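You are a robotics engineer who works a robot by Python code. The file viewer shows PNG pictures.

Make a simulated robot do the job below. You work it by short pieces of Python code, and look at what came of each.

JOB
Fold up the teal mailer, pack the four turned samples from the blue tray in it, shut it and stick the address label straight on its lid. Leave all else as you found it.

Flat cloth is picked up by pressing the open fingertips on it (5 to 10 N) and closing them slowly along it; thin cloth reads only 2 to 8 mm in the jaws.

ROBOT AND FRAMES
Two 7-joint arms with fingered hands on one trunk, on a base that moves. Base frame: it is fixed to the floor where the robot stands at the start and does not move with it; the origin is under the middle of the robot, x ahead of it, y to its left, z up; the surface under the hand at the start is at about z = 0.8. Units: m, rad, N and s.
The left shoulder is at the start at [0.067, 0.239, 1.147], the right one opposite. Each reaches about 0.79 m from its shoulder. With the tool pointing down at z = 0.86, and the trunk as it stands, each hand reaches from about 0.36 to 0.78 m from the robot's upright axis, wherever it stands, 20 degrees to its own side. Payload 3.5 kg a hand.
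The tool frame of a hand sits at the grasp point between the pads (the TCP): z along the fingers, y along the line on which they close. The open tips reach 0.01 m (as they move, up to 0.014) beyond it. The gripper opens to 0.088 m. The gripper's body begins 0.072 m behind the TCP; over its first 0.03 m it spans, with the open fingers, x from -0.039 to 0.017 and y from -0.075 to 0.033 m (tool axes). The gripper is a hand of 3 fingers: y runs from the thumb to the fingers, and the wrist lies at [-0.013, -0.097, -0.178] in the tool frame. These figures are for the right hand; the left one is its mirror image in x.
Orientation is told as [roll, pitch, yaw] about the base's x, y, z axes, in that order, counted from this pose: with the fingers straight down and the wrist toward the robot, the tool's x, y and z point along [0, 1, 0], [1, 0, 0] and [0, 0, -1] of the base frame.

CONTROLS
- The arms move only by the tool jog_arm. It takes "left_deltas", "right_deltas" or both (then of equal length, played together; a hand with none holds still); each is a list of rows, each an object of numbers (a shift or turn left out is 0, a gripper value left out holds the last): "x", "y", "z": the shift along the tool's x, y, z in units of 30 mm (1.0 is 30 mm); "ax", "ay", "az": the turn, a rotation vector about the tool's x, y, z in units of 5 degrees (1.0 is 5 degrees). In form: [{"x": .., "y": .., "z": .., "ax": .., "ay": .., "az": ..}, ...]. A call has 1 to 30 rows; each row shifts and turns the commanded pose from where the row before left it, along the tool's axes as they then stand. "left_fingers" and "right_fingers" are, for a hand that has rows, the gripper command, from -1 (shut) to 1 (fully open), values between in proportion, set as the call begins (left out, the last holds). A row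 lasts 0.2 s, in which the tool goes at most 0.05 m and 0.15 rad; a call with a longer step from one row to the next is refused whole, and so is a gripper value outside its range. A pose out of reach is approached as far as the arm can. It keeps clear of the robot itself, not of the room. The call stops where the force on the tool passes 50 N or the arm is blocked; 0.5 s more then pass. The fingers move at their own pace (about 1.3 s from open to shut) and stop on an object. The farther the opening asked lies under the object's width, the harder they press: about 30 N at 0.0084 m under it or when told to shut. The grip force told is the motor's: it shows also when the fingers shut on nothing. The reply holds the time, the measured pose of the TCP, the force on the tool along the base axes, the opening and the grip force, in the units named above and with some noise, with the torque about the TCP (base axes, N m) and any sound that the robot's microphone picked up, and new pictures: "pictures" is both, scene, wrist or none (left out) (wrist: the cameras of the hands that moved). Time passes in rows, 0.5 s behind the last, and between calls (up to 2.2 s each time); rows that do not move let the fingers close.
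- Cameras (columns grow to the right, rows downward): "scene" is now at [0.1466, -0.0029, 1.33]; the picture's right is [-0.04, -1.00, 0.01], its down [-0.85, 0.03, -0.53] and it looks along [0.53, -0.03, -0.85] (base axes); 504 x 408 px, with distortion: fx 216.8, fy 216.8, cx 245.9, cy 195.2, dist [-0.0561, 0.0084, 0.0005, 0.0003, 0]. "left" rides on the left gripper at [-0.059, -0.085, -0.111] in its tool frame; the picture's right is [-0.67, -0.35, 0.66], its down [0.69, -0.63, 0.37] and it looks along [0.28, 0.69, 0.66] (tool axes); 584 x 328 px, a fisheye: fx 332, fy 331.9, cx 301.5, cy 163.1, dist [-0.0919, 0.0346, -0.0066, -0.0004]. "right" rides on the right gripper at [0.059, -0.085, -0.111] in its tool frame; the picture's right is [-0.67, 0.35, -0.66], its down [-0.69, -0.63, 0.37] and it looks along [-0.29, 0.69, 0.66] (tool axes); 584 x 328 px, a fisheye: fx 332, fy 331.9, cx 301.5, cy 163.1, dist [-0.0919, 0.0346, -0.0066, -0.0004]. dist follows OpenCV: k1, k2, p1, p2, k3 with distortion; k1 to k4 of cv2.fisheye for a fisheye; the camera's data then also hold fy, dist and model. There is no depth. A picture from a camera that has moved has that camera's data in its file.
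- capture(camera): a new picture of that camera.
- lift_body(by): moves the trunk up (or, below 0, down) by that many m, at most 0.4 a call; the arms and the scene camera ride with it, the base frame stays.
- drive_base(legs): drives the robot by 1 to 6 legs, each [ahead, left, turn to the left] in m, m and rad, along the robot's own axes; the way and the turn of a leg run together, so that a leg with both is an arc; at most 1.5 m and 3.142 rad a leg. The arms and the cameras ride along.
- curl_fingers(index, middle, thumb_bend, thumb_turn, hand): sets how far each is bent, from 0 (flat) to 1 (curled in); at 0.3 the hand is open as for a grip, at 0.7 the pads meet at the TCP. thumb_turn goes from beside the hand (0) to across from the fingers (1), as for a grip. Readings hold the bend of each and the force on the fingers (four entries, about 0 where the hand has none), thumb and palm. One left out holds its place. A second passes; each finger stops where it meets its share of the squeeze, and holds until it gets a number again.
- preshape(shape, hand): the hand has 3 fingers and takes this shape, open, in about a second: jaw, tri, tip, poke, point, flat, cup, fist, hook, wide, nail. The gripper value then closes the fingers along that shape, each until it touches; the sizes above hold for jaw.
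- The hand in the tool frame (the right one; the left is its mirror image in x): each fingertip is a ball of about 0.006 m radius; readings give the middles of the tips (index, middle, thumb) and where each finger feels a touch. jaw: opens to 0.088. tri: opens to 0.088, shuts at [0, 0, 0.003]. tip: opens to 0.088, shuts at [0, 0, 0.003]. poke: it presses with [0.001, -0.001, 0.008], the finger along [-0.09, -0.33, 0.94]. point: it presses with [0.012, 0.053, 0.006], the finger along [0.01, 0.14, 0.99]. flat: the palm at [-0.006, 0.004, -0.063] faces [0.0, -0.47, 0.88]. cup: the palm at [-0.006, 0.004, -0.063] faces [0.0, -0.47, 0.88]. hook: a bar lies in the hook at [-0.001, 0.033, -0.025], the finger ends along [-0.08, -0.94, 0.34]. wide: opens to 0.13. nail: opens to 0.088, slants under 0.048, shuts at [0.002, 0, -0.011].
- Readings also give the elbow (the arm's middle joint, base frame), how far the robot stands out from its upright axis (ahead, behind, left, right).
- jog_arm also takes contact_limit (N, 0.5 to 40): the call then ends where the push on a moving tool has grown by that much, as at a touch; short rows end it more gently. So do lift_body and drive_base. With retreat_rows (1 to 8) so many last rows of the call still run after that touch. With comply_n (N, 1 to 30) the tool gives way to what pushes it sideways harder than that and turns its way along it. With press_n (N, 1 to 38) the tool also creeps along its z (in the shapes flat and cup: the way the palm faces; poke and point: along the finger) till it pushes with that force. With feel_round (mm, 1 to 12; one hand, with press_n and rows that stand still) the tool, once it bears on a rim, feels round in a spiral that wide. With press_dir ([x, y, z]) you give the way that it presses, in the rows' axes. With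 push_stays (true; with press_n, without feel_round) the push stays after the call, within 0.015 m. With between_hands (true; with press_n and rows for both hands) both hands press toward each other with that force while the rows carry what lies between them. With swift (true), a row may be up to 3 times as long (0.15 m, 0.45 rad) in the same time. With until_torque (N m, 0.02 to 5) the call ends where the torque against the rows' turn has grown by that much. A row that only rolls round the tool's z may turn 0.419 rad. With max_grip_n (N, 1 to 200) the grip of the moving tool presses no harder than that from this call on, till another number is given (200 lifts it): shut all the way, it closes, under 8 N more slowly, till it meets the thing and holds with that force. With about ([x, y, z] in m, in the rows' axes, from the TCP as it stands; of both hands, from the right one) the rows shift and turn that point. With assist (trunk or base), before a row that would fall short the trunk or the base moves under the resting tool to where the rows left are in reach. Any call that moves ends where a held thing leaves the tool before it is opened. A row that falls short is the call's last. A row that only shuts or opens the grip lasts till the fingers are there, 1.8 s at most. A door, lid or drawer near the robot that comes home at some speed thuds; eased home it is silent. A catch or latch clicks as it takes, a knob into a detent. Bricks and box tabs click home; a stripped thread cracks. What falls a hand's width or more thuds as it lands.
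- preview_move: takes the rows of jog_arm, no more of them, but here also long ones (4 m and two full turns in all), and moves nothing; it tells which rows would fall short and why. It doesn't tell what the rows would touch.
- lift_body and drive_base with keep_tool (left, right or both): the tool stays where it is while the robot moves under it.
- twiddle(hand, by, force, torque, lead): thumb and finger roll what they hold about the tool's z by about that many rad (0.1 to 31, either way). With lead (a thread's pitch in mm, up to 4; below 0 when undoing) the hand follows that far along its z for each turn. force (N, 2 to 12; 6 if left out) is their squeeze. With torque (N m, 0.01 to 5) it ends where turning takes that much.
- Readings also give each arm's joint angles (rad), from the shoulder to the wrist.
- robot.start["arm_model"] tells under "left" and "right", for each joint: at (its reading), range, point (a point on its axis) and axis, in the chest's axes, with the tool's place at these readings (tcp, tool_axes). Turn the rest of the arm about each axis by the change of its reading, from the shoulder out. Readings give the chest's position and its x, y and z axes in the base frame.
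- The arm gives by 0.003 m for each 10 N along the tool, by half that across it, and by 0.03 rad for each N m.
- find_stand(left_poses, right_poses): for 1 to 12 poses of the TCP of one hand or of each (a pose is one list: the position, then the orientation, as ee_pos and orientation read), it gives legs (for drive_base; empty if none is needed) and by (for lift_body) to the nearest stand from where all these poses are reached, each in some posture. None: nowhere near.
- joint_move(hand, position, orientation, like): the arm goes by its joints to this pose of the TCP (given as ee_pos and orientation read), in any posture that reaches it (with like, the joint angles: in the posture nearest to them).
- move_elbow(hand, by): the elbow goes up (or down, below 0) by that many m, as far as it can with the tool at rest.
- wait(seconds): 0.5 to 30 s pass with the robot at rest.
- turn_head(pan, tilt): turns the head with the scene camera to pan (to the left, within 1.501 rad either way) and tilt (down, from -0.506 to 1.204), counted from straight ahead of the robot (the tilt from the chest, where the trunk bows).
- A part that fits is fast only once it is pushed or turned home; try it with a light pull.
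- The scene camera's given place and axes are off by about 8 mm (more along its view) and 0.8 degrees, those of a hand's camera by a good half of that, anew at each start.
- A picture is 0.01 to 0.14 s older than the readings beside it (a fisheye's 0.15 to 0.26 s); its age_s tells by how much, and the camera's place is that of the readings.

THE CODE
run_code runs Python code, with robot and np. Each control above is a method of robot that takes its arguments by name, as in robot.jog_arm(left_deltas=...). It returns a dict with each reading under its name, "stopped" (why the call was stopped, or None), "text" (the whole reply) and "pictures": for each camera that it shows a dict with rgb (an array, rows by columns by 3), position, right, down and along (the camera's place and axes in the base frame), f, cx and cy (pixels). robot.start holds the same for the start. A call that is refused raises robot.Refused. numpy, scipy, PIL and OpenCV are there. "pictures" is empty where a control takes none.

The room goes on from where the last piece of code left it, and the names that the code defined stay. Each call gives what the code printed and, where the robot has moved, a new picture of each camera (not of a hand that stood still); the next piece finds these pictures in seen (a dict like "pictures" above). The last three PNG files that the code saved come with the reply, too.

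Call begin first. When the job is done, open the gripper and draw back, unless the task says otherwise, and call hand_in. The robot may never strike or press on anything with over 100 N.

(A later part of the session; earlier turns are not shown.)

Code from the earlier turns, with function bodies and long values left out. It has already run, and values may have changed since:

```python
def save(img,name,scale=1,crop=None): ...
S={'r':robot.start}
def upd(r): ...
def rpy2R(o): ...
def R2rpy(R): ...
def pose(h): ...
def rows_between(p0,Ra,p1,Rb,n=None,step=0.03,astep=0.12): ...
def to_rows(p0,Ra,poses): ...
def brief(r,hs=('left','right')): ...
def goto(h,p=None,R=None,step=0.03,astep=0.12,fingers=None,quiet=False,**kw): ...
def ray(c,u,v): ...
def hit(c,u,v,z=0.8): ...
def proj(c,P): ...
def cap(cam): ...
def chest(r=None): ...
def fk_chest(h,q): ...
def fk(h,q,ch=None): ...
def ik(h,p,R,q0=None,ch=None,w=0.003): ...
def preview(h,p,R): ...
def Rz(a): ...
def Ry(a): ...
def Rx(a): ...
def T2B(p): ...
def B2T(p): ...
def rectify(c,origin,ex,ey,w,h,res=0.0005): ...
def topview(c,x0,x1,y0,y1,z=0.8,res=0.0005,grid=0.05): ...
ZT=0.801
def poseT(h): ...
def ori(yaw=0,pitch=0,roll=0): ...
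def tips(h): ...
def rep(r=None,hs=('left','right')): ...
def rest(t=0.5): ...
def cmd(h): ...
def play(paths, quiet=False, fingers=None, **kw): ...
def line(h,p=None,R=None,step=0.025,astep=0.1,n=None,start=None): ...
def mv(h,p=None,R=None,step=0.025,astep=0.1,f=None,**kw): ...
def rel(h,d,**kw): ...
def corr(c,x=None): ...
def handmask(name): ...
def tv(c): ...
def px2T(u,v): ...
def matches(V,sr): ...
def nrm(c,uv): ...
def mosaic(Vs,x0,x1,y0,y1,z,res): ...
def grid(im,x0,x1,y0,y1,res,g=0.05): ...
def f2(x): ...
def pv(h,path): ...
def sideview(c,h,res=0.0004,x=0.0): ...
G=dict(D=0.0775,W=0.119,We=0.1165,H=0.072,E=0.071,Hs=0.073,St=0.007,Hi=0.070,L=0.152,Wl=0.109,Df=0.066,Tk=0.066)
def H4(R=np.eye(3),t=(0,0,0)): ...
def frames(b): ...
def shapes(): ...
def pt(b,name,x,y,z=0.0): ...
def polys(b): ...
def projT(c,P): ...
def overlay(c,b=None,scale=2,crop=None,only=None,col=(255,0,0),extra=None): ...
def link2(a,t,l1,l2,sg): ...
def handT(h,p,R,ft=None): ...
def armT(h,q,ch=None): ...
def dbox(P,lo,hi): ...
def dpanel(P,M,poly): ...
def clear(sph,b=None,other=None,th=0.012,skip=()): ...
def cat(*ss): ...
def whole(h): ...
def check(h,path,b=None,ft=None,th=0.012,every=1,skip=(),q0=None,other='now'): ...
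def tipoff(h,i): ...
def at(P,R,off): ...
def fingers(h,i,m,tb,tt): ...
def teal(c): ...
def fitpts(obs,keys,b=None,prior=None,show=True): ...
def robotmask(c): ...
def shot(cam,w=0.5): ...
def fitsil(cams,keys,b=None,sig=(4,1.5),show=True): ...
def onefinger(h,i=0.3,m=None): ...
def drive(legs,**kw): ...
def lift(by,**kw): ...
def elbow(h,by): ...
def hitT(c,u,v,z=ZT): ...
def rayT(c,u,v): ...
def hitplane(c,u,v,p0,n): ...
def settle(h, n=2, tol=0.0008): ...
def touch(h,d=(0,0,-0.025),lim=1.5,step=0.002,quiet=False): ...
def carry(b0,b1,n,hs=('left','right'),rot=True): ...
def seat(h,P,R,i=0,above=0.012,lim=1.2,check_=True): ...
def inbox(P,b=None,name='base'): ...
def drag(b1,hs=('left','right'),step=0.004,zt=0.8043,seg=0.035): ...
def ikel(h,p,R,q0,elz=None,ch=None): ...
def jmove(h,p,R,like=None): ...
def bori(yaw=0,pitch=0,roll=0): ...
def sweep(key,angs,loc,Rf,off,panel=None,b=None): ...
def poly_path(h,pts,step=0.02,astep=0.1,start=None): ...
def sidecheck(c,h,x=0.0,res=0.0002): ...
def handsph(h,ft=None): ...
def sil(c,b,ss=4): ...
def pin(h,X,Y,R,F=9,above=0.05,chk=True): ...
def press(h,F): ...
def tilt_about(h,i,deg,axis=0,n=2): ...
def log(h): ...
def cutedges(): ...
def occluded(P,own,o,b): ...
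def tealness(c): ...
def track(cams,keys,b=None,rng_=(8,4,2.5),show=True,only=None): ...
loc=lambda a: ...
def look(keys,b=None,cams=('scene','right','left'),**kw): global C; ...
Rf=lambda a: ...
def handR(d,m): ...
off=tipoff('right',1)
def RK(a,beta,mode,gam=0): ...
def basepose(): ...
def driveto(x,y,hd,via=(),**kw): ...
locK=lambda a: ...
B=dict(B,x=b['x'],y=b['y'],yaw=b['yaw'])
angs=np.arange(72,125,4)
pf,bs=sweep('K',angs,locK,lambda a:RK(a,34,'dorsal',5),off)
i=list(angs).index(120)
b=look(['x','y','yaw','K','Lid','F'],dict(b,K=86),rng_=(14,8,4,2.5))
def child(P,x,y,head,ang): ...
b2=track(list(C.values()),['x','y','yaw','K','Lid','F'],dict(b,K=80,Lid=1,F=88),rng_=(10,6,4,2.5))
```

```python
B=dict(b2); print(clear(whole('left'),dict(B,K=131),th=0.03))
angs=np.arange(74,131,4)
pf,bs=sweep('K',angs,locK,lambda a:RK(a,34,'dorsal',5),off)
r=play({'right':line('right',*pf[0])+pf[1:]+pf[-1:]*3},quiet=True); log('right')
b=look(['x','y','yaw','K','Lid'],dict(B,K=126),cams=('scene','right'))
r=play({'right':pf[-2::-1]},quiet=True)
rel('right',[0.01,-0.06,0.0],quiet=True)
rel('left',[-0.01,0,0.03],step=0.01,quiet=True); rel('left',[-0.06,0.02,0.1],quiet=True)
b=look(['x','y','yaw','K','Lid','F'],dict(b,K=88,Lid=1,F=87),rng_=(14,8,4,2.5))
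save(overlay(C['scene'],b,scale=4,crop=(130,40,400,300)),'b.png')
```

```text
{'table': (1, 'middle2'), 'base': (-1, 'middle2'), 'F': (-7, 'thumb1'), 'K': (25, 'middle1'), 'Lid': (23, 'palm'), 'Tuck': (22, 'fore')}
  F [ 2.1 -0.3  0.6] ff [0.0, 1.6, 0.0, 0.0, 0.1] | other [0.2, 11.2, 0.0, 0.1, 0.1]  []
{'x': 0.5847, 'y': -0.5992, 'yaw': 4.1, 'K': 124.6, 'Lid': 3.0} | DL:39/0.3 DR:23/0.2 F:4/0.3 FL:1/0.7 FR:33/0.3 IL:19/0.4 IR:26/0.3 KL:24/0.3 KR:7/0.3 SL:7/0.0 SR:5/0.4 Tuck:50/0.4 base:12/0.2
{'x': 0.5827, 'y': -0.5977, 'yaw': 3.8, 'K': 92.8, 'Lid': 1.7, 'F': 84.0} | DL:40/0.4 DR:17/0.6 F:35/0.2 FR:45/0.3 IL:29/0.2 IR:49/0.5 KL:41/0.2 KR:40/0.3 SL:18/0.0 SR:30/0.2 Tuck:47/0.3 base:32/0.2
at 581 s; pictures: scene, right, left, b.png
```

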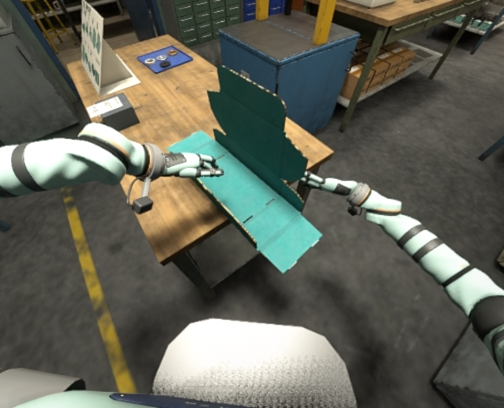

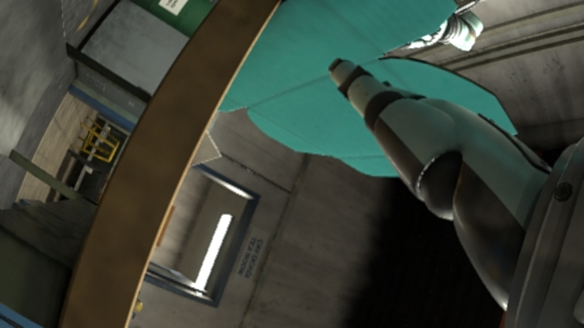

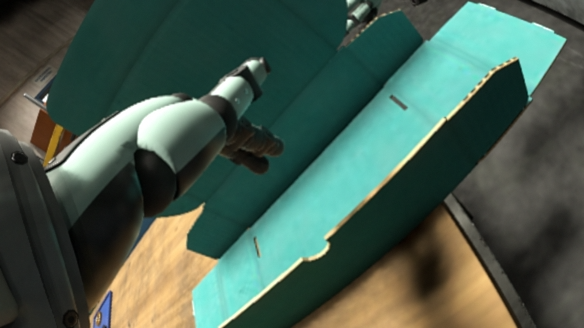

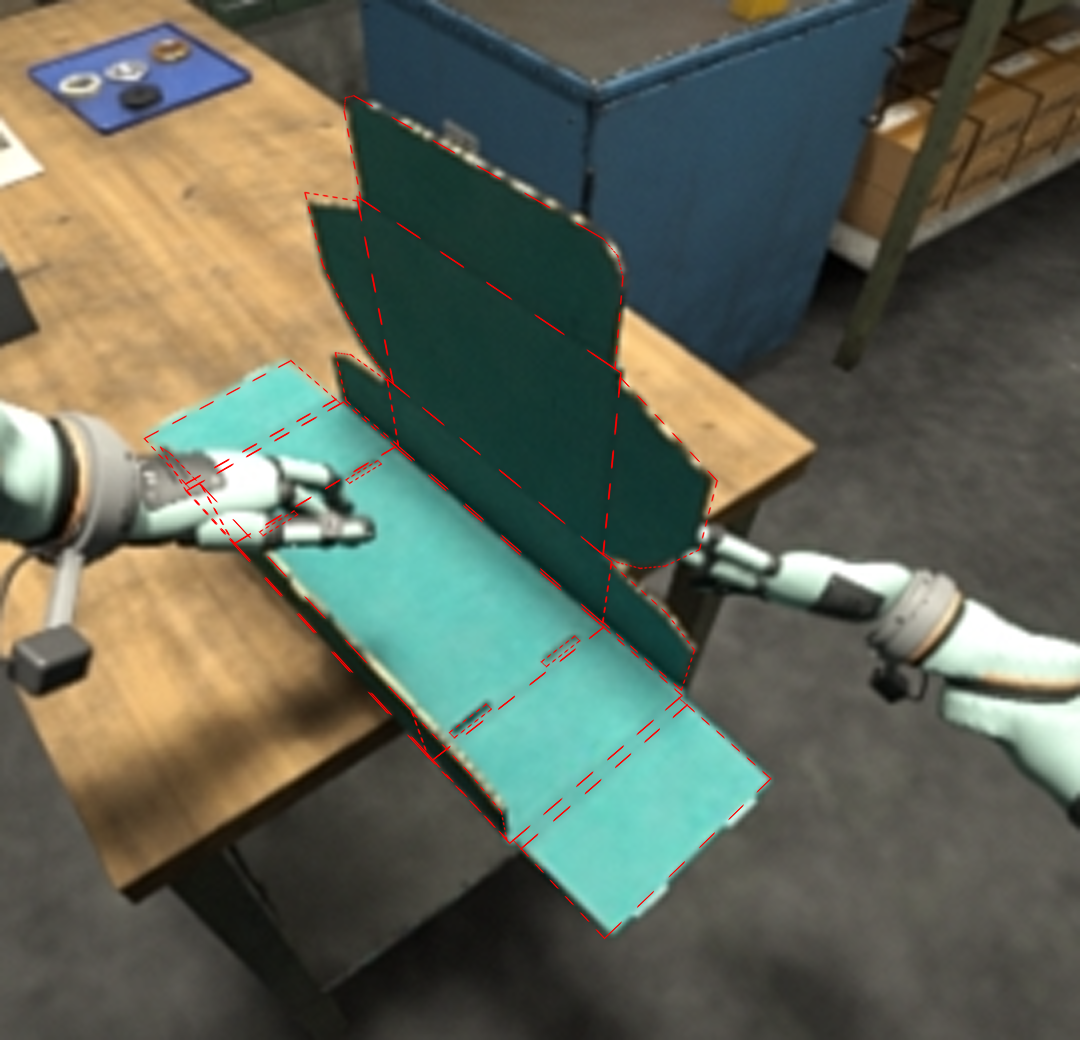

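```python
B=dict(b)
upd(robot.preshape(shape='jaw',hand='left')); rest(0.5)
rel('right',[0.0,-0.07,0.03],quiet=True)
upd(robot.preshape(shape='point',hand='right')); rest(1.0); print(S['r']['right_fingertips'])
RL=bori(-65,-2,0)
P=pt(B,'base',-0.005,0.02); P[2]=ZT+0.019
pl=poly_path('left',[(np.r_[P[:2]+[-0.03,0],0.93],RL),(P+[0,0,0.05],RL),(P,RL)])
qL=check('left',pl,B,every=2,th=0.025); Lh=cat(handT('left',P,RL),armT('left',qL))
off=tipoff('right',0)
angs=np.arange(-10,127,8)
pK,bK=sweep('KR',angs,(0.062,0.040,-0.0075),lambda a:bori(np.interp(a,[0,120],[105,85]),-25,0),off)
pF,bF=sweep('FR',angs,(0.062,-0.040,-0.0075),lambda a:bori(np.interp(a,[0,120],[70,92]),-25,0),off,b=dict(B,KR=92))
paK=poly_path('right',[(pK[0][0]+[0.01,-0.04,0.02],pK[0][1]),pK[0]])
q=check('right',paK,B,every=2,th=0.02,other=Lh); q=check('right',pK,bK,th=0.02,q0=q,other=Lh); q=check('right',pF,bF,th=0.02,q0=q,other=Lh)
```

```text
[[0.0114, 0.0526, -0.0001], [-0.0081, -0.0064, -0.0485], [0.0154, 0.0261, -0.0223]]
left ikerr 0.0001 q [ 1.22  0.65 -0.96  1.08  2.35 -1.61 -0.92] {'table': (10, 'thumb2', 18), 'base': (8, 'thumb2', 18)}
right ikerr 0.0001 q [ 1.14  1.3  -1.51  1.96  0.37  0.08  0.82] {'KR': (11, 'index2', 17)}
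right ikerr 0.0 q [ 0.79  0.82 -1.07  2.1   0.34 -0.9   1.19] {'KR': (0, 'index2', 3)}
right ikerr 0.0001 q [ 0.8   0.77 -1.08  2.14  0.41 -0.89  1.08] {'FR': (0, 'index2', 0), 'KR': (6, 'middle1', 17)}
at 586 s; pictures: scene, right, left
```

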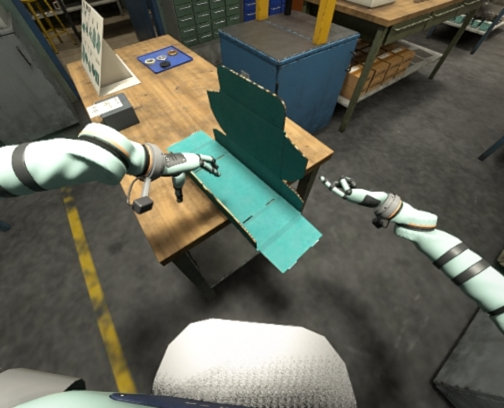

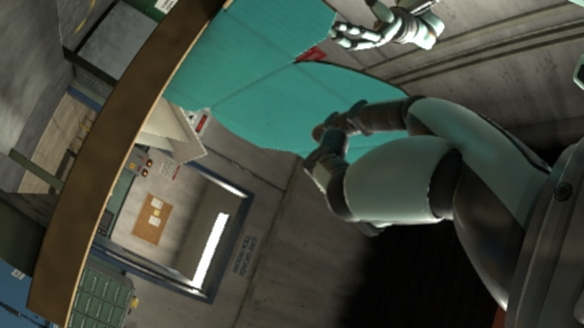

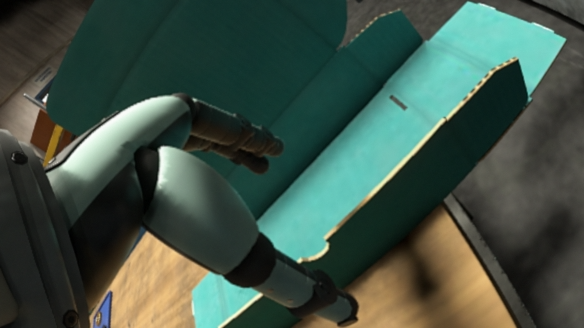

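```python
def pinjaw(h,X,Y,R,F=10,via=None):
    P=pt(B,'base',X,Y); P[2]=ZT+0.019
    pl=poly_path(h,(via or [])+[(P+[0,0,0.10],R),(P,R)])
    check(h,pl,B,every=2,th=0.012,skip=('base','table'))
    play({h:pl+pl[-1:]},quiet=True); touch(h,(0,0,-0.02),2.0); press(h,F*0.7)
    for i in range(3):
        ff=S['r'][h+'_finger forces']
        if ff[4]<0.25*F: tilt_about(h,1,-0.8)
        elif ff[0]+ff[1]<0.25*F: tilt_about(h,2,0.8)
        else: break
    print(S['r'][h+'_finger forces'])
pinjaw('left',-0.005,0.02,RL,via=[(np.r_[P[:2]+[-0.03,0],0.94],RL)])
play({'right':paK+paK[-1:]*2},quiet=True); print(inbox(tips('right')[0],name='KR'),S['r']['right_joint angles'])
for i0,i in ((1,6),(7,12),(13,17)):
    r=play({'right':pK[i0:i+1]+[pK[i]]*2},quiet=True); print(bK[i]['KR'],end=''); log('right')
    if r['stopped'] or 'short' in r['text']: break
b=look(['x','y','yaw','K','KR','F'],dict(B,KR=124),rng_=(8,4,2.5))
play({'right':pK[16:9:-1]},quiet=True); rel('right',[0,-0.03,0.0],quiet=True)
b=look(['x','y','yaw','K','KR','F','FR'],dict(b,KR=90),rng_=(10,6,4,2.5))
save(overlay(C['scene'],b,scale=4,crop=(130,100,400,300)),'b.png'); save(overlay(C['right'],b),'a.png')
```

```text
left ikerr 0.0001 q [ 1.22  0.65 -0.96  1.08  2.35 -1.61 -0.92] {}
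t=592.3 stop=stopped in row 7 (left hand): the force on the tool changed by as much as was asked; the commanded pose now lies on the row's line, as far along as the tool got
 left: p=[ 0.5755 -0.577   0.8123] ypr=[-61.4  -1.8  -0.3] F=[-0.6  0.3  0.3] ff=[0.1, 0.0, 0.1, 0.1, 0.4, 0.0] open=0.0819 g=0.0
  !left_touch: [-, -, [0.0, -0.0506, 0.006]]
t=594.1 stop=None
 left: p=[ 0.577  -0.5767  0.8104] ypr=[-61.4  -1.7  -0.2] F=[-0.9  1.5  6.6] ff=[0.0, 1.9, 0.0, 0.0, 4.1, 0.0] open=0.0794 g=0.1
  !left_touch: [-, [0.0079, 0.0523, 0.0103], [-0.0029, -0.0531, 0.007]]
[0.1, 5.8, 0.1, 0.0, 2.5, 0.0]
[ 0.0595  0.0426 -0.0185] [1.155, 1.312, -1.518, 1.97, 0.354, 0.084, 0.846]
38.0  F [ 1.9 -0.4 -0.5] ff [1.3, 0.0, 0.0, 0.1, 0.0] | other [0.0, 5.6, 0.0, 0.0, 2.0]  []
86.0  F [0.7 0.7 0.5] ff [0.5, 0.0, 0.0, 0.1, 0.0] | other [0.0, 6.4, 0.0, 0.0, 1.5]  []
126.0  F [-0.4 -0.9 -0.1] ff [0.8, 0.0, 0.0, 0.1, 0.0] | other [0.1, 5.0, 0.0, 0.0, 2.6]  []
{'x': 0.584, 'y': -0.5981, 'yaw': 3.8, 'K': 90.4, 'KR': 124.6, 'F': 82.8} | DL:32/0.4 DR:31/0.5 F:2/0.2 FR:38/0.4 IL:11/0.1 IR:14/0.6 KL:12/0.2 KR:33/0.4 SL:10/0.1 SR:14/0.3 Tuck:34/0.1 base:40/0.4
{'x': 0.5831, 'y': -0.5988, 'yaw': 3.8, 'K': 88.9, 'KR': 89.3, 'F': 84.3, 'FR': -0.1} | DL:36/0.3 DR:33/0.6 F:14/0.3 FL:20/0.1 FR:32/0.3 IL:12/0.1 IR:20/0.5 KL:11/0.2 KR:50/0.5 SL:8/0.1 SR:11/0.5 Tuck:70/0.3 base:28/0.4
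at 610 s; pictures: scene, right, left, b.png, a.png
```

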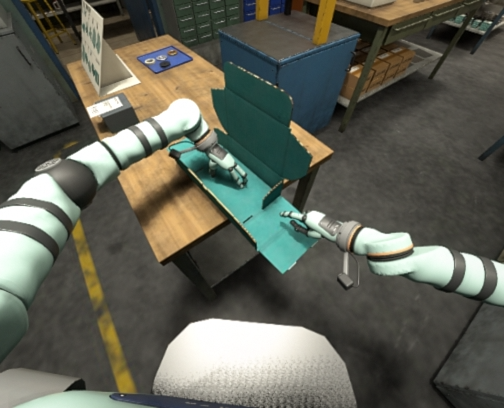

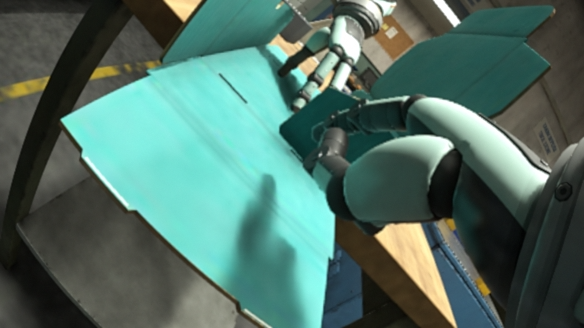

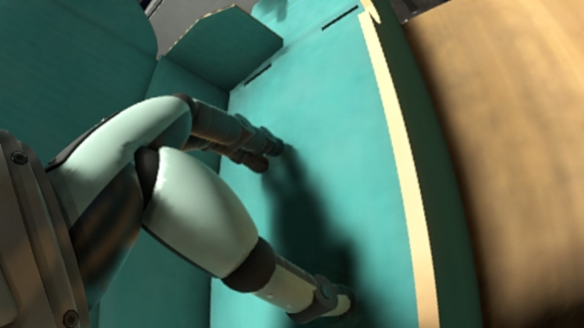

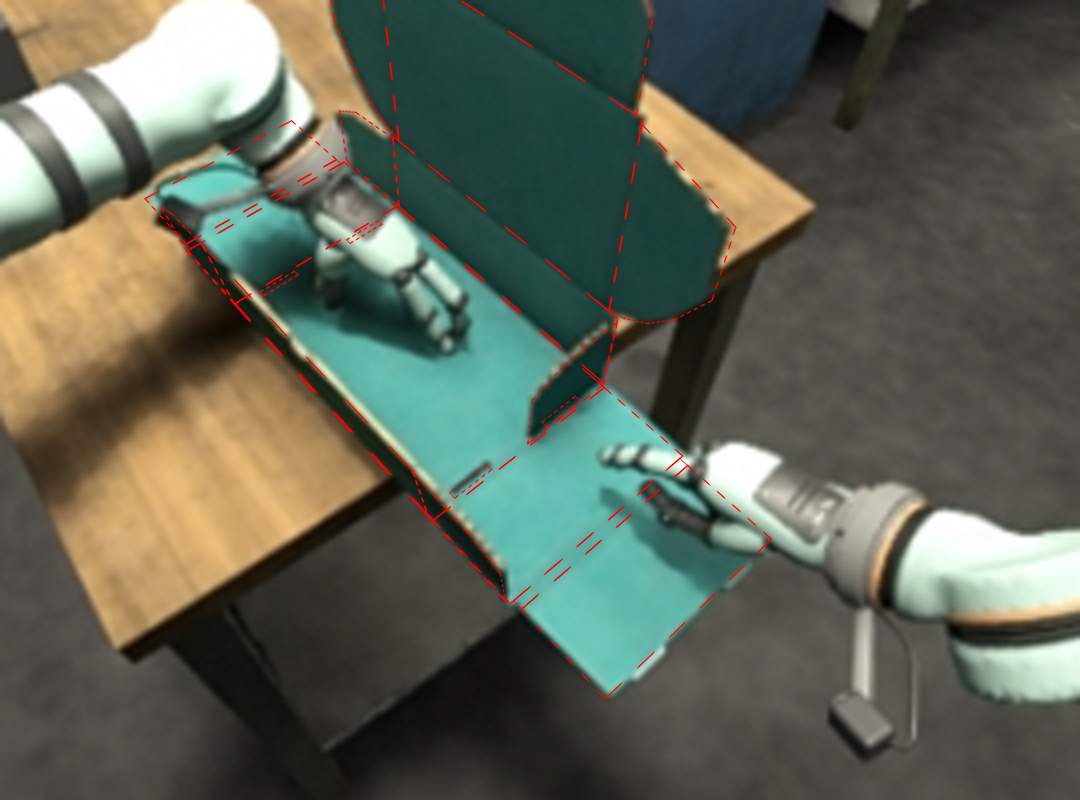

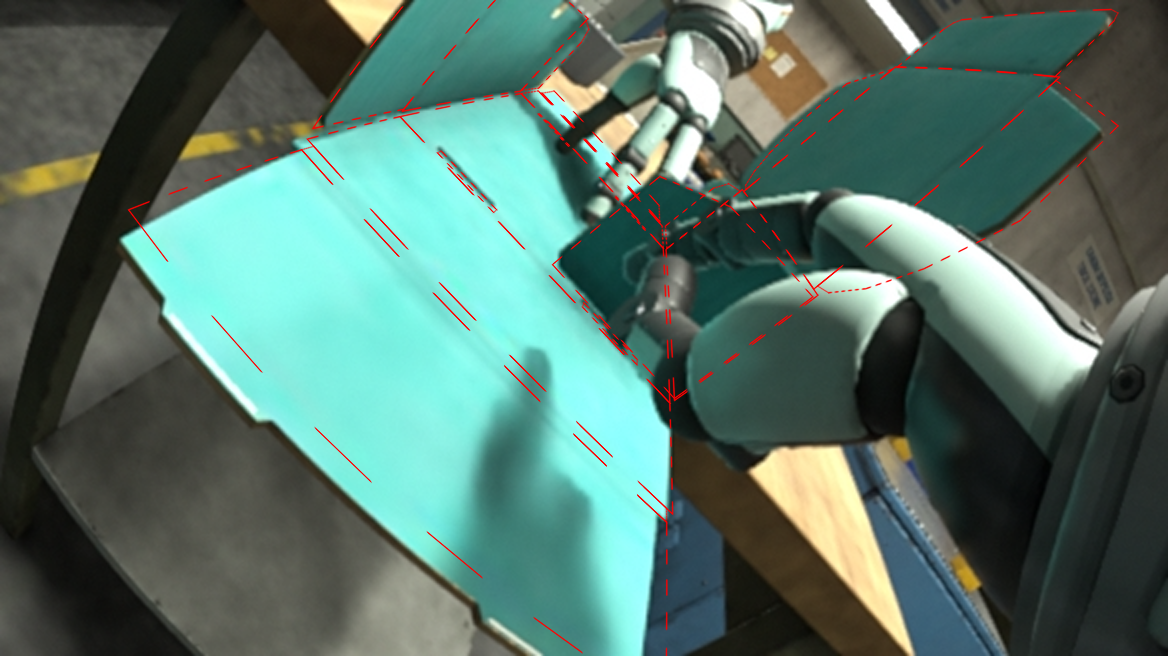

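```python
B=dict(b)
angs=np.array([80,90,100,110,120,126,130])
pK,bK=sweep('KR',angs,(0.062,0.040,-0.0075),lambda a:bori(np.interp(a,[0,120],[105,85]),-25,0),off)
play({'right':line('right',*pK[0])+pK[1:]+pK[-1:]*2+pK[-2::-1]},quiet=True); rel('right',[0,-0.06,0.07],quiet=True)
angs=np.array([74,82,90,98,106,112])
pW,bW=sweep('F',angs,(0.062,0.10,-0.0075),bori(50,-20,0),off)
pa=poly_path('right',[(pW[0][0]+[-0.02,-0.05,0.07],pW[0][1]),(pW[0][0]+[-0.02,-0.02,0.0],pW[0][1]),pW[0]])
q=check('right',pa,B,every=2,th=0.02); check('right',pW,bW,th=0.02,q0=q); print(clear(whole('left'),bW[-1]))
```

```text
right ikerr 0.0235 q [-0.19 -0.38 -0.97  2.07 -0.6  -1.39  0.83] {'F': (10, 'index2', 15), 'FR': (16, 'index2', 15)}
right ikerr 0.0 q [-0.12 -0.38 -0.84  2.12 -0.47 -1.4   0.73] {'F': (-1, 'index2', 0), 'FR': (7, 'index2', 0)}
{'table': (1, 'middle2'), 'base': (-1, 'middle2')}
at 617 s; pictures: scene, right
```

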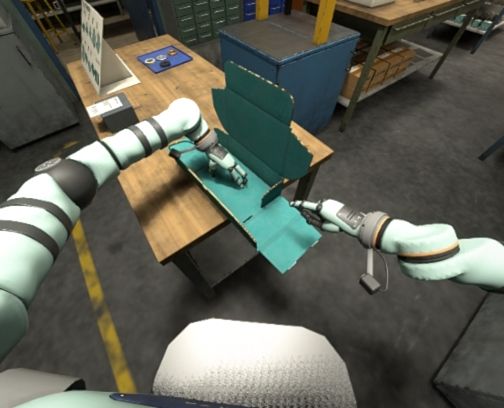

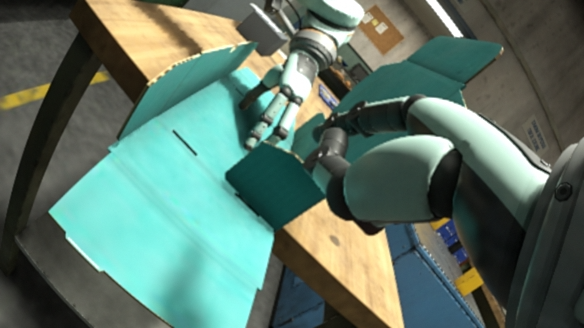

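```python
for o in ((65,5),(60,15),(70,-5)):
    pW,bW=sweep('F',angs,(0.062,0.10,-0.0075),bori(*o,0),off)
    pa=poly_path('right',[(pW[0][0]+[-0.015,-0.02,0.06],pW[0][1]),(pW[0][0]+[-0.015,-0.0,0.0],pW[0][1]),pW[0]])
    q=check('right',pa,B,every=2,th=0.02); check('right',pW,bW,th=0.02,q0=q); print(pv('right',pa+pW))
```

```text
right ikerr 0.0155 q [ 0.5  -0.2  -0.74  2.11  0.83 -2.6   1.48] {'F': (10, 'index2', 13), 'FR': (12, 'middle1', 13)}
right ikerr 0.0 q [ 0.54 -0.15 -0.62  2.12  0.9  -2.59  1.41] {'F': (-3, 'index2', 0), 'FR': (8, 'index2', 0)}
right hand would fall short: row 1, 2, 3, 4, 5, 6, 7, 8, 9 (row 1: joint 4 at its end (1 is at the shoulder); short by 0.006 m and 0.017 rad; another posture of the arm reaches the last pose; with assist the robot looks for a place from which the rows are in reach)
right ikerr 0.0393 q [ 0.48 -0.38 -0.62  2.    0.92 -2.84  1.6 ] {'F': (9, 'index2', 14), 'FR': (16, 'index2', 14)}
right ikerr 0.0104 q [ 0.52 -0.38 -0.48  2.    0.92 -2.84  1.48] {'F': (-4, 'index2', 0), 'FR': (10, 'index2', 0)}
right hand would fall short: row 1, 2, 3, 4, 5, 6, 7, 8, 9, 10 (row 1: joint 4 at its end (1 is at the shoulder); short by 0.006 m and 0.035 rad; another posture of the arm reaches the last pose; with assist the robot looks for a place from which the rows are in reach)
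right ikerr 0.0087 q [ 0.33 -0.16 -0.78  2.2   0.44 -2.14  1.02] {'FR': (6, 'middle1', 13), 'F': (10, 'index2', 13)}
right ikerr 0.0 q [ 0.37 -0.13 -0.64  2.21  0.53 -2.14  0.95] {'F': (-2, 'index2', 0), 'FR': (4, 'middle1', 0)}
right hand would fall short: row 1, 2, 3, 4, 5, 6, 7, 8, 9 (row 1: joint 4 at its end (1 is at the shoulder); short by 0.006 m and 0.017 rad; another posture of the arm reaches the last pose; with assist the robot looks for a place from which the rows are in reach)
at 621 s; pictures: scene
```

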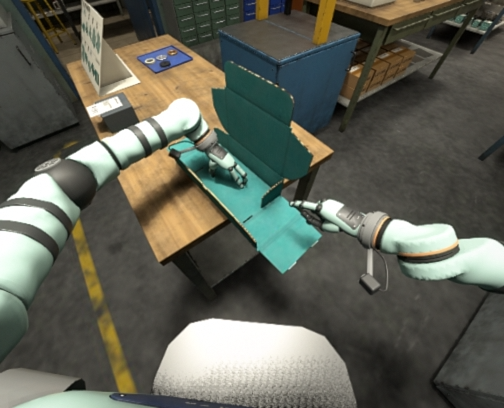

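```python
rel('left',[0,0,0.03],step=0.01,quiet=True); rel('left',[-0.02,0,0.11],quiet=True); rel('right',[0.0,-0.03,0.08],quiet=True)
driveto(0.09,-1.0,35); upd(robot.turn_head(pan=0.05,tilt=0.75))
B=look(['x','y','yaw','K','KR','F','FR'],dict(B,KR=92),rng_=(10,6,4,2.5))
pinjaw('left',-0.005,0.02,bori(-55,-2,0))
pW,bW=sweep('F',angs,(0.062,0.10,-0.0075),bori(55,-15,0),off)
pa=poly_path('right',[(pW[0][0]+[-0.015,-0.06,0.09],pW[0][1]),(pW[0][0]+[-0.015,-0.0,0.0],pW[0][1]),pW[0]])
q=check('right',pa,B,every=2,th=0.02); check('right',pW,bW,th=0.02,q0=q); print(pv('right',pa+pW)); print(clear(whole('left'),bW[-1]))
```

```text
t=626.4 stop=None
 right: p=[ 0.6253 -0.8404  0.8974] ypr=[ 95.7 -25.4   0.2] F=[ 0.3 -0.5 -0.5] ff=[0.1, 0.0, 0.0, 0.0, 0.1, 0.0] open=0.0001 g=0.1
  !right hand out of reach, approached as far as the arm can: row 1 (row 1: joint 4 at its end (1 is at the shoulder); short by 0.018 m and 0.0 rad)
base [ 0.0957 -1.0054] 34.8 None
{'x': 0.5836, 'y': -0.5968, 'yaw': 3.1, 'K': 89.4, 'KR': 91.4, 'F': 82.4, 'FR': 2.5} | DL:19/0.3 DR:25/0.4 F:48/0.7 FL:35/0.3 FR:66/0.3 IL:15/0.3 IR:21/0.4 KL:4/1.0 KR:40/0.4 SR:43/0.3 Tuck:33/0.2 base:16/0.1
left ikerr 0.0001 q [ 1.41  0.38 -1.01  0.48  2.32 -1.42 -0.96] {}
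t=635.9 stop=stopped in row 7 (left hand): the force on the tool changed by as much as was asked; the commanded pose now lies on the row's line, as far along as the tool got
 left: p=[ 0.5775 -0.5763  0.8118] ypr=[-51.9  -1.7   0. ] F=[ 0.4 -0.5  0.9] ff=[0.1, 0.0, 0.1, 0.0, 1.1, 0.1] open=0.0873 g=0.0
  !left_touch: [-, -, [0.0003, -0.0512, 0.0071]]
t=637.4 stop=None
 left: p=[ 0.5772 -0.576   0.8117] ypr=[-51.9  -2.    0.1] F=[-0.3  1.9  6.2] ff=[0.0, 4.1, 0.1, 0.0, 2.4, 0.0] open=0.0819 g=0.1
  !left_touch: [-, [0.0078, 0.0533, 0.0105], [-0.001, -0.0519, 0.0062]]
[0.0, 3.8, 0.0, 0.0, 5.2, 0.1]
right ikerr 0.0043 q [ 0.3  -0.15 -0.43  2.13  0.34 -1.66  0.54] {'F': (8, 'index2', 11), 'FR': (14, 'index2', 11)}
right ikerr 0.0 q [ 0.39 -0.11 -0.32  2.06  0.44 -1.65  0.5 ] {'F': (-1, 'index2', 0), 'FR': (6, 'middle1', 0)}
right hand would fall short: row 1, 2, 3, 4, 5 (row 1: joint 4 at its end (1 is at the shoulder); short by 0.005 m and 0.035 rad; another posture of the arm reaches the last pose; with assist the robot looks for a place from which the rows are in reach)
{'table': (1, 'thumb2'), 'base': (-1, 'thumb2'), 'F': (9, 'thumb1')}
at 640 s; pictures: scene, right, left
```

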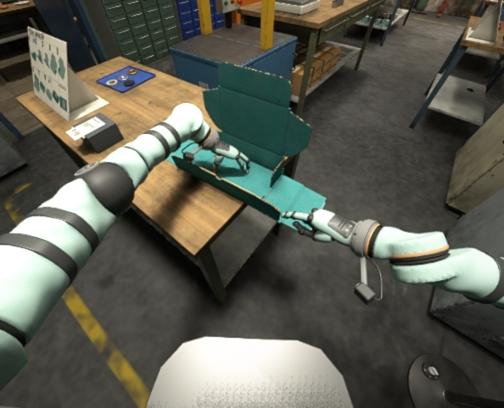

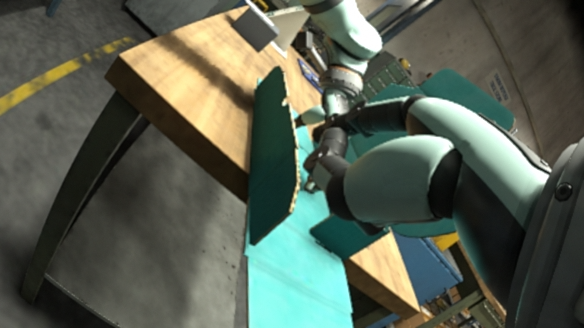

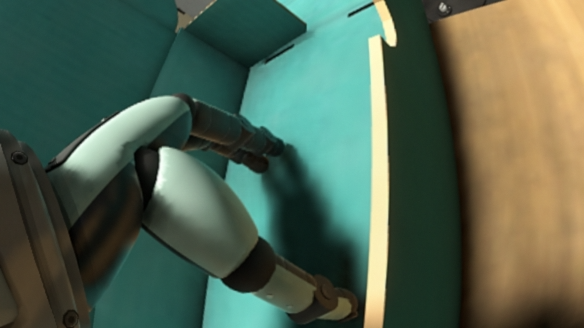

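```python
rep(hs=('right',)); print(S['r']['right_joint angles'])
mv('right',[0.62,-0.95,0.95])
tgt=(np.array([0.56,-0.93,1.0]),bori(55,-5,0))
q,e,el=ikel('right',*tgt,np.array([1.2,1.0,-1.0,1.9,1.4,-1.3,1.0]),1.1); print(q,e,el)
jmove('right',*tgt,like=q)
pW,bW=sweep('F',angs,(0.062,0.10,-0.0075),bori(55,-10,0),off)
pa=poly_path('right',[(pW[0][0]+[-0.015,-0.03,0.09],pW[0][1]),(pW[0][0]+[-0.015,-0.0,0.0],pW[0][1]),pW[0]])
q=check('right',pa,B,every=2,th=0.02); check('right',pW,bW,th=0.02,q0=q); print(pv('right',pa+pW))
```

```text
t=638.9 stop=None
 right: p=[ 0.4728 -0.8685  0.8986] ypr=[ 82.5 -25.2   0.1] F=[ 0.3  0.4 -0.2] ff=[0.0, 0.0, 0.0, 0.1, 0.1, 0.0] open=0.0001 g=0.1
  !left_touch: [-, [0.0069, 0.0528, 0.0094], [-0.0032, -0.0536, 0.0055]]
[0.559, 1.203, -0.74, 2.519, 0.665, -0.822, 0.96]
t=644.4 stop=None
 right: p=[ 0.6208 -0.9504  0.9515] ypr=[ 82.3 -25.1   0.1] F=[-0.1  0.5 -1. ] ff=[0.0, 0.0, 0.0, 0.0, 0.0, 0.0] open=0.0001 g=0.0
  !left_touch: [-, [0.0067, 0.0526, 0.0104], [-0.0038, -0.0524, 0.0066]]
[ 0.8534  1.377  -0.4056  2.4446  1.6091 -1.5425  1.2927] 4.857739073796055e-10 [ 0.5583 -1.3069  1.1   ]
t=646.8 stop=None
 right: p=[ 0.5608 -0.9309  1.0002] ypr=[58.2 -4.8  0.2] F=[0.2 0.6 0.5] ff=[0.0, 0.0, 0.0, 0.0, 0.0, 0.1] open=0.0001 g=0.0
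  !left_touch: [-, [0.0077, 0.0528, 0.0104], [-0.004, -0.0521, 0.0075]]
[0.871, 1.426, -0.414, 2.454, 1.625, -1.499, 1.288]
right ikerr 0.0 q [ 1.06  0.65 -1.12  2.15  0.84 -1.69  1.69] {'F': (8, 'index2', 15), 'FR': (14, 'index2', 15)}
right ikerr 0.0 q [ 1.08  0.72 -1.09  2.08  0.86 -1.54  1.58] {'F': (-1, 'index2', 0), 'FR': (7, 'middle1', 0)}
every row is in reach
at 649 s; pictures: scene, right
```

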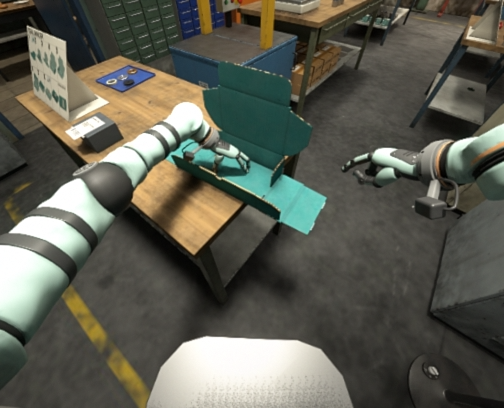

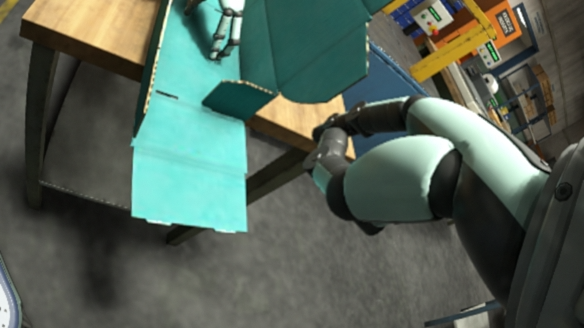

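```python
play({'right':pa+pa[-1:]},quiet=True)
r=play({'right':pW[1:]+pW[-1:]*3},quiet=True); log('right')
b=look(['x','y','yaw','F'],dict(B,F=108),rng_=(10,6,4,2.5))
play({'right':pW[-2::-1]},quiet=True); rel('right',[-0.01,-0.02,0.02],quiet=True)
b=look(['x','y','yaw','K','KR','F','FR'],dict(b,F=87),rng_=(10,6,4,2.5))
save(overlay(C['left'],b),'a.png')
```

```text
F [-1.2 -0.1 -0.2] ff [1.7, 0.1, 0.1, 0.0, 0.1] | other [0.0, 3.5, 0.0, 0.0, 7.1]  []
{'x': 0.5823, 'y': -0.5989, 'yaw': 2.9, 'F': 111.7} | DL:8/0.3 DR:25/0.6 F:20/0.7 FL:8/0.0 FR:20/0.6 IR:2/1.0 KR:13/0.2 SL:8/0.3 SR:18/0.3 Tuck:34/0.2 base:4/0.5
{'x': 0.5831, 'y': -0.5982, 'yaw': 4.0, 'K': 89.0, 'KR': 92.3, 'F': 87.5, 'FR': 2.3} | DL:5/0.1 DR:24/0.3 F:28/0.2 FL:14/0.4 FR:17/0.2 IR:3/0.3 KL:5/0.1 KR:33/0.4 SL:19/0.2 SR:21/0.4 Tuck:50/0.4 base:12/0.3
at 661 s; pictures: scene, right, a.png
```

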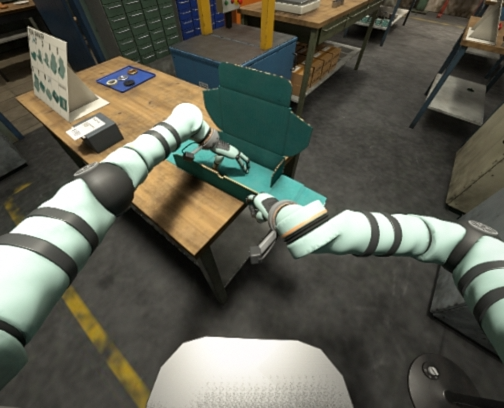

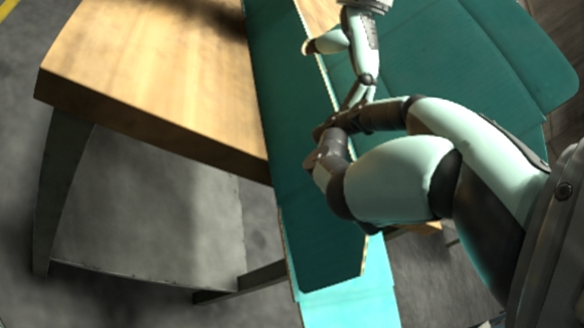

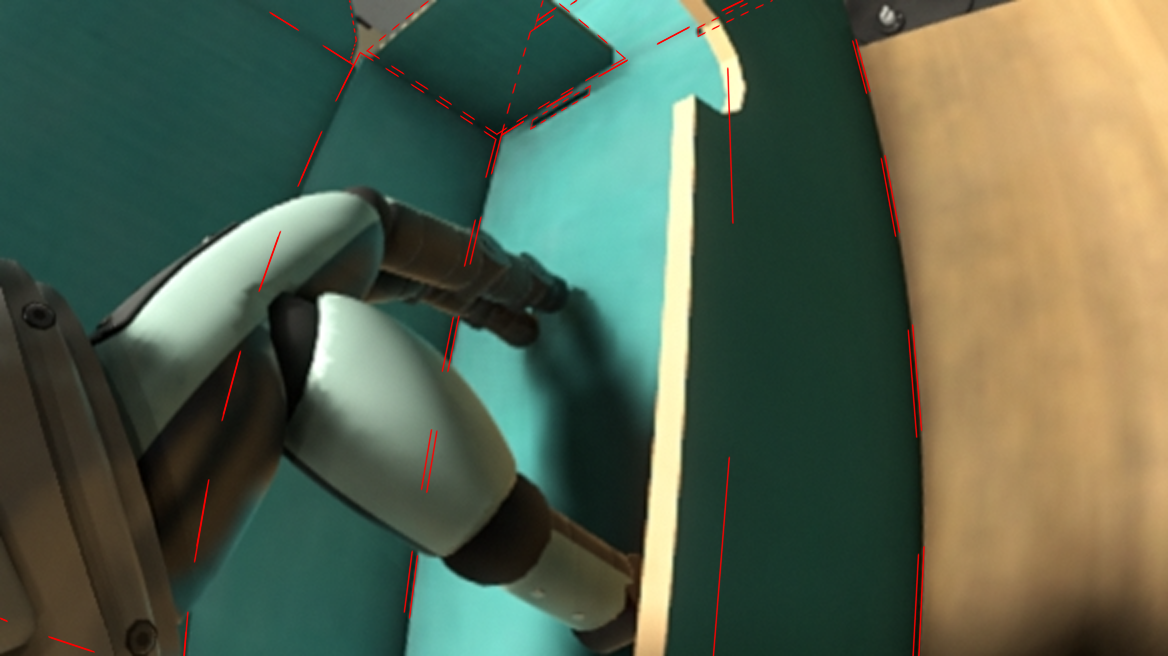

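```python
B=dict(b,F=90)
angs=np.array(list(np.arange(-10,127,8))+[129])
pF,bF=sweep('FR',angs,(0.062,-0.040,-0.0075),lambda a:bori(np.interp(a,[0,120],[65,88]),-20,0),off)
pa=poly_path('right',[(pF[0][0]+[-0.015,-0.01,0.01],pF[0][1]),pF[0]])
q=check('right',pa,B,every=2,th=0.015); check('right',pF,bF,th=0.015,q0=q); print(pv('right',pa+pF))
play({'right':pa+pa[-1:]},quiet=True)
r=play({'right':pF[1:]+pF[-1:]*3},quiet=True); log('right')
b=look(['x','y','yaw','FR'],dict(B,FR=126),rng_=(8,4,2.5))
play({'right':pF[-2:10:-1]},quiet=True); rel('right',[0,-0.05,0.06],quiet=True)
b=look(['x','y','yaw','K','KR','F','FR'],dict(b,FR=92),rng_=(10,6,4,2.5))
save(overlay(C['scene'],b,scale=4,crop=(130,80,400,280)),'b.png'); save(overlay(C['left'],b),'a.png')
```

```text
right ikerr 0.0001 q [ 0.83  1.03 -1.17  2.32  0.36 -1.09  1.47] {'FR': (13, 'index2', 5)}
right ikerr 0.0 q [ 1.46  0.93 -1.69  1.67  0.63 -0.11  0.93] {'FR': (0, 'index2', 0), 'KR': (7, 'middle1', 18)}
every row is in reach
  F [0.  0.4 0.2] ff [0.6, 0.0, 0.0, 0.0, 0.0] | other [0.0, 2.9, 0.1, 0.0, 7.2]  []
{'x': 0.5835, 'y': -0.5965, 'yaw': 2.8, 'FR': 130.0} | DL:18/0.3 DR:27/0.3 F:15/0.7 FL:8/0.1 FR:20/0.2 IL:1/0.3 IR:10/0.3 KR:18/0.8 SL:8/0.6 SR:21/0.4 Tuck:43/0.3 base:22/0.5
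{'x': 0.5823, 'y': -0.5977, 'yaw': 3.9, 'K': 87.4, 'KR': 90.7, 'F': 86.5, 'FR': 92.0} | DL:28/0.3 DR:24/0.3 F:17/0.2 FL:9/0.7 FR:40/0.5 IL:1/0.4 IR:25/0.6 KR:50/0.5 SL:8/0.4 SR:29/0.6 Tuck:53/0.4 base:22/0.7
at 676 s; pictures: scene, right, b.png, a.png
```

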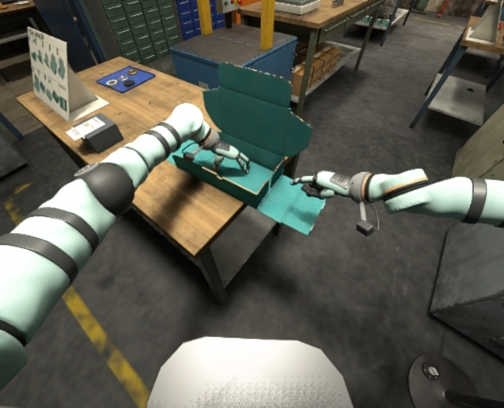

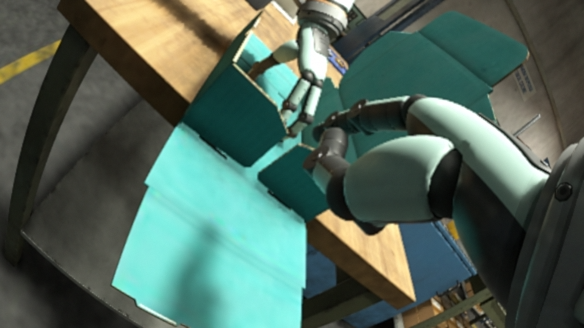

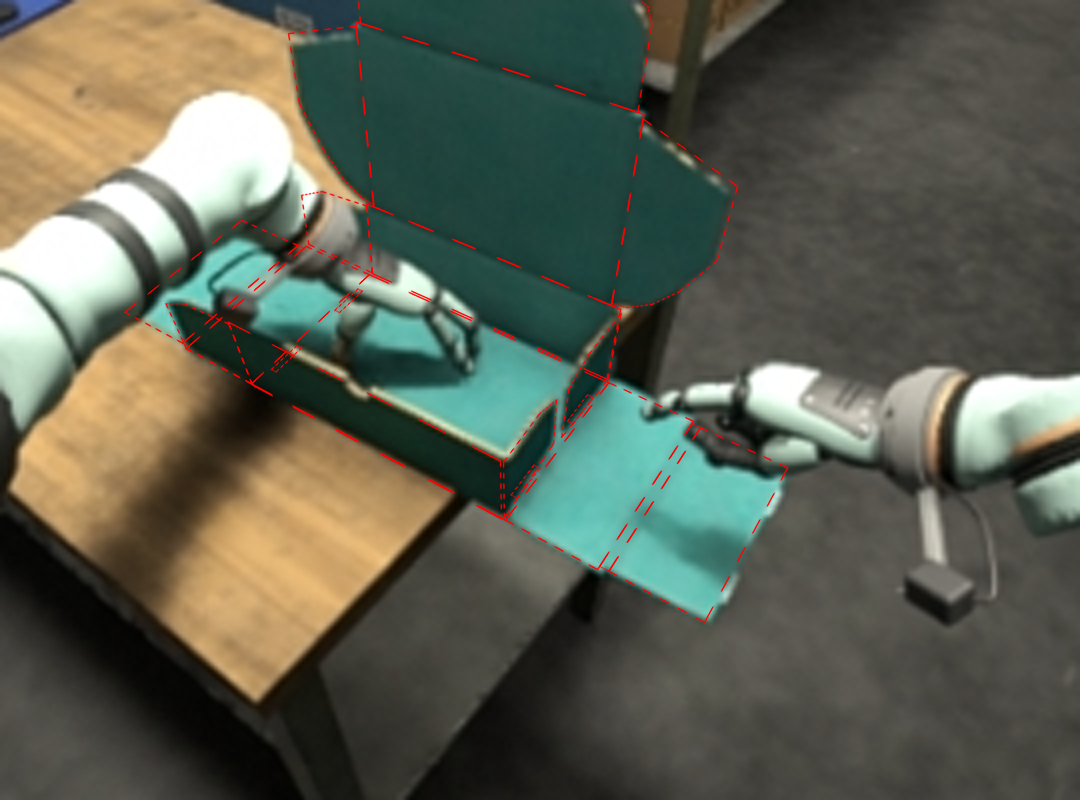

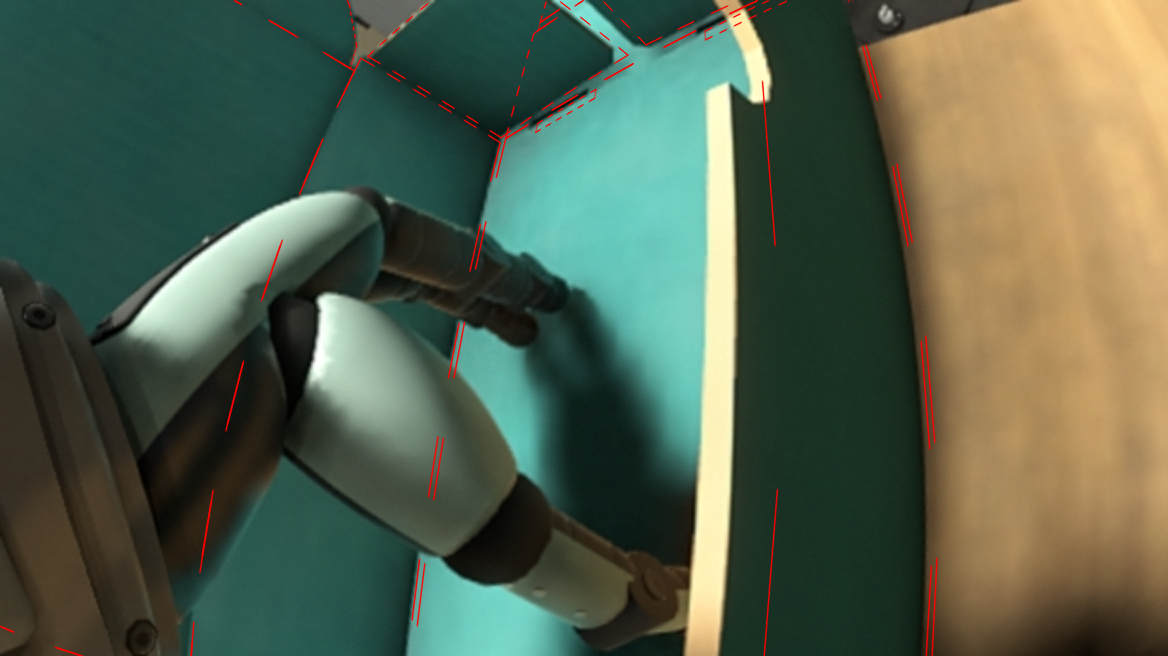

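```python
B=dict(b,F=89,K=88)
rel('right',[0.0,-0.08,0.04],quiet=True)
upd(robot.preshape(shape='flat',hand='right')); rest(1.0); off=tipoff('right',1)
angs=np.arange(-8,91,7)
pS,bS=sweep('SR',angs,(0.063,0.004,-0.008),lambda a:bori(88,np.interp(a,[0,30,90],[-54,-45,-20]),0),off)
pa=poly_path('right',[(pS[0][0]+[0.01,-0.12,0.06],pS[0][1]),(pS[0][0]+[0.01,-0.12,-0.035],pS[0][1]),pS[0]])
q=check('right',pa,B,every=2,th=0.015); check('right',pS,bS,th=0.015,q0=q); print(pv('right',pa)); print(S['r']['right_joint angles'])
```

```text
right ikerr 0.0002 q [ 0.71  0.77 -1.24  1.16  0.3   0.93  0.14] {'SR': (10, 'middle2', 20), 'TR': (12, 'middle2', 20), 'IR': (13, 'index2', 20)}
right ikerr 0.0 q [ 1.35  1.14 -1.65  1.82  0.78 -0.06  0.65] {'SR': (1, 'middle2', 0), 'TR': (2, 'middle2', 0), 'IR': (-1, 'index1', 0), 'KR': (7, 'middle2', 14), 'FR': (11, 'middle2', 14)}
every row is in reach
[1.497, 1.667, -1.686, 2.29, 0.895, -0.152, 0.698]
at 683 s; pictures: scene, right
```

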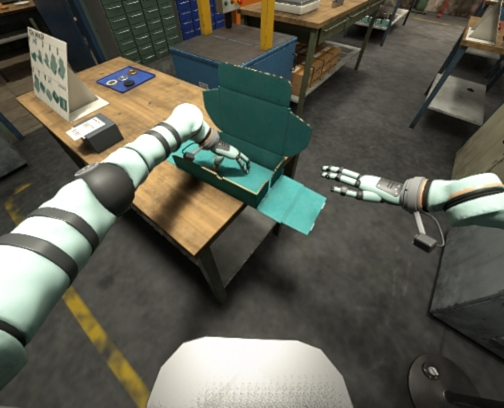

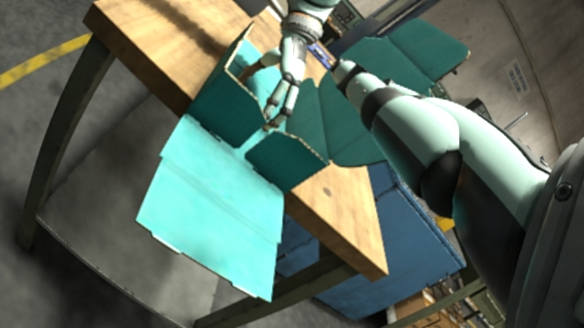

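```python
pS,bS=sweep('SR',angs,(0.063,0.004,-0.008),lambda a:bori(88,np.interp(a,[0,30,90],[-60,-45,-20]),0),off)
pa=poly_path('right',[(pS[0][0]+[0.01,-0.12,0.06],pS[0][1]),(pS[0][0]+[0.01,-0.12,-0.035],pS[0][1]),(pS[0][0]+[0.0,-0.02,-0.015],pS[0][1]),pS[0]])
q=check('right',pa,B,every=2,th=0.015)
play({'right':pa+pa[-1:]},quiet=True); print(inbox(tips('right')[1],name='SR'))
for i0,i in ((1,3),(4,6),(7,9)):
    r=play({'right':pS[i0:i+1]+[pS[i]]*2},quiet=True); print(bS[i]['SR'],end=''); log('right')
    if r['stopped'] or 'short' in r['text']: break
b=look(['x','y','yaw','K','SR'],dict(B,SR=52),rng_=(10,6,4,2.5))
save(overlay(C['scene'],b,scale=4,crop=(130,80,400,280)),'b.png')
```

```text
right ikerr 0.0002 q [ 0.69  0.67 -1.2   0.99  0.2   1.11  0.11] {'SR': (10, 'middle2', 21), 'TR': (13, 'middle2', 21)}
[ 0.0586  0.0027 -0.0183]
13.0  F [-0.2  0.4 -1.8] ff [0.1, 2.0, 0.0, 0.1, 0.0] | other [0.0, 4.9, 0.0, 0.0, 5.2]  []
34.0  F [ 0.2 -0.8 -1.1] ff [0.0, 1.9, 0.0, 0.0, 0.0] | other [0.1, 3.5, 0.0, 0.1, 6.3]  []
55.0  F [-0.6 -1.2 -0.5] ff [0.0, 1.5, 0.0, 0.1, 0.0] | other [0.1, 3.3, 0.0, 0.0, 6.3]  []
{'x': 0.5819, 'y': -0.5957, 'yaw': 3.3, 'K': 87.6, 'SR': 57.3} | DL:7/0.7 DR:30/0.2 F:15/0.5 FL:8/0.4 FR:21/0.3 IR:25/0.3 KR:36/0.5 SL:8/0.1 SR:29/0.5 Tuck:48/0.4 base:13/0.6
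at 695 s; pictures: scene, right, b.png
```

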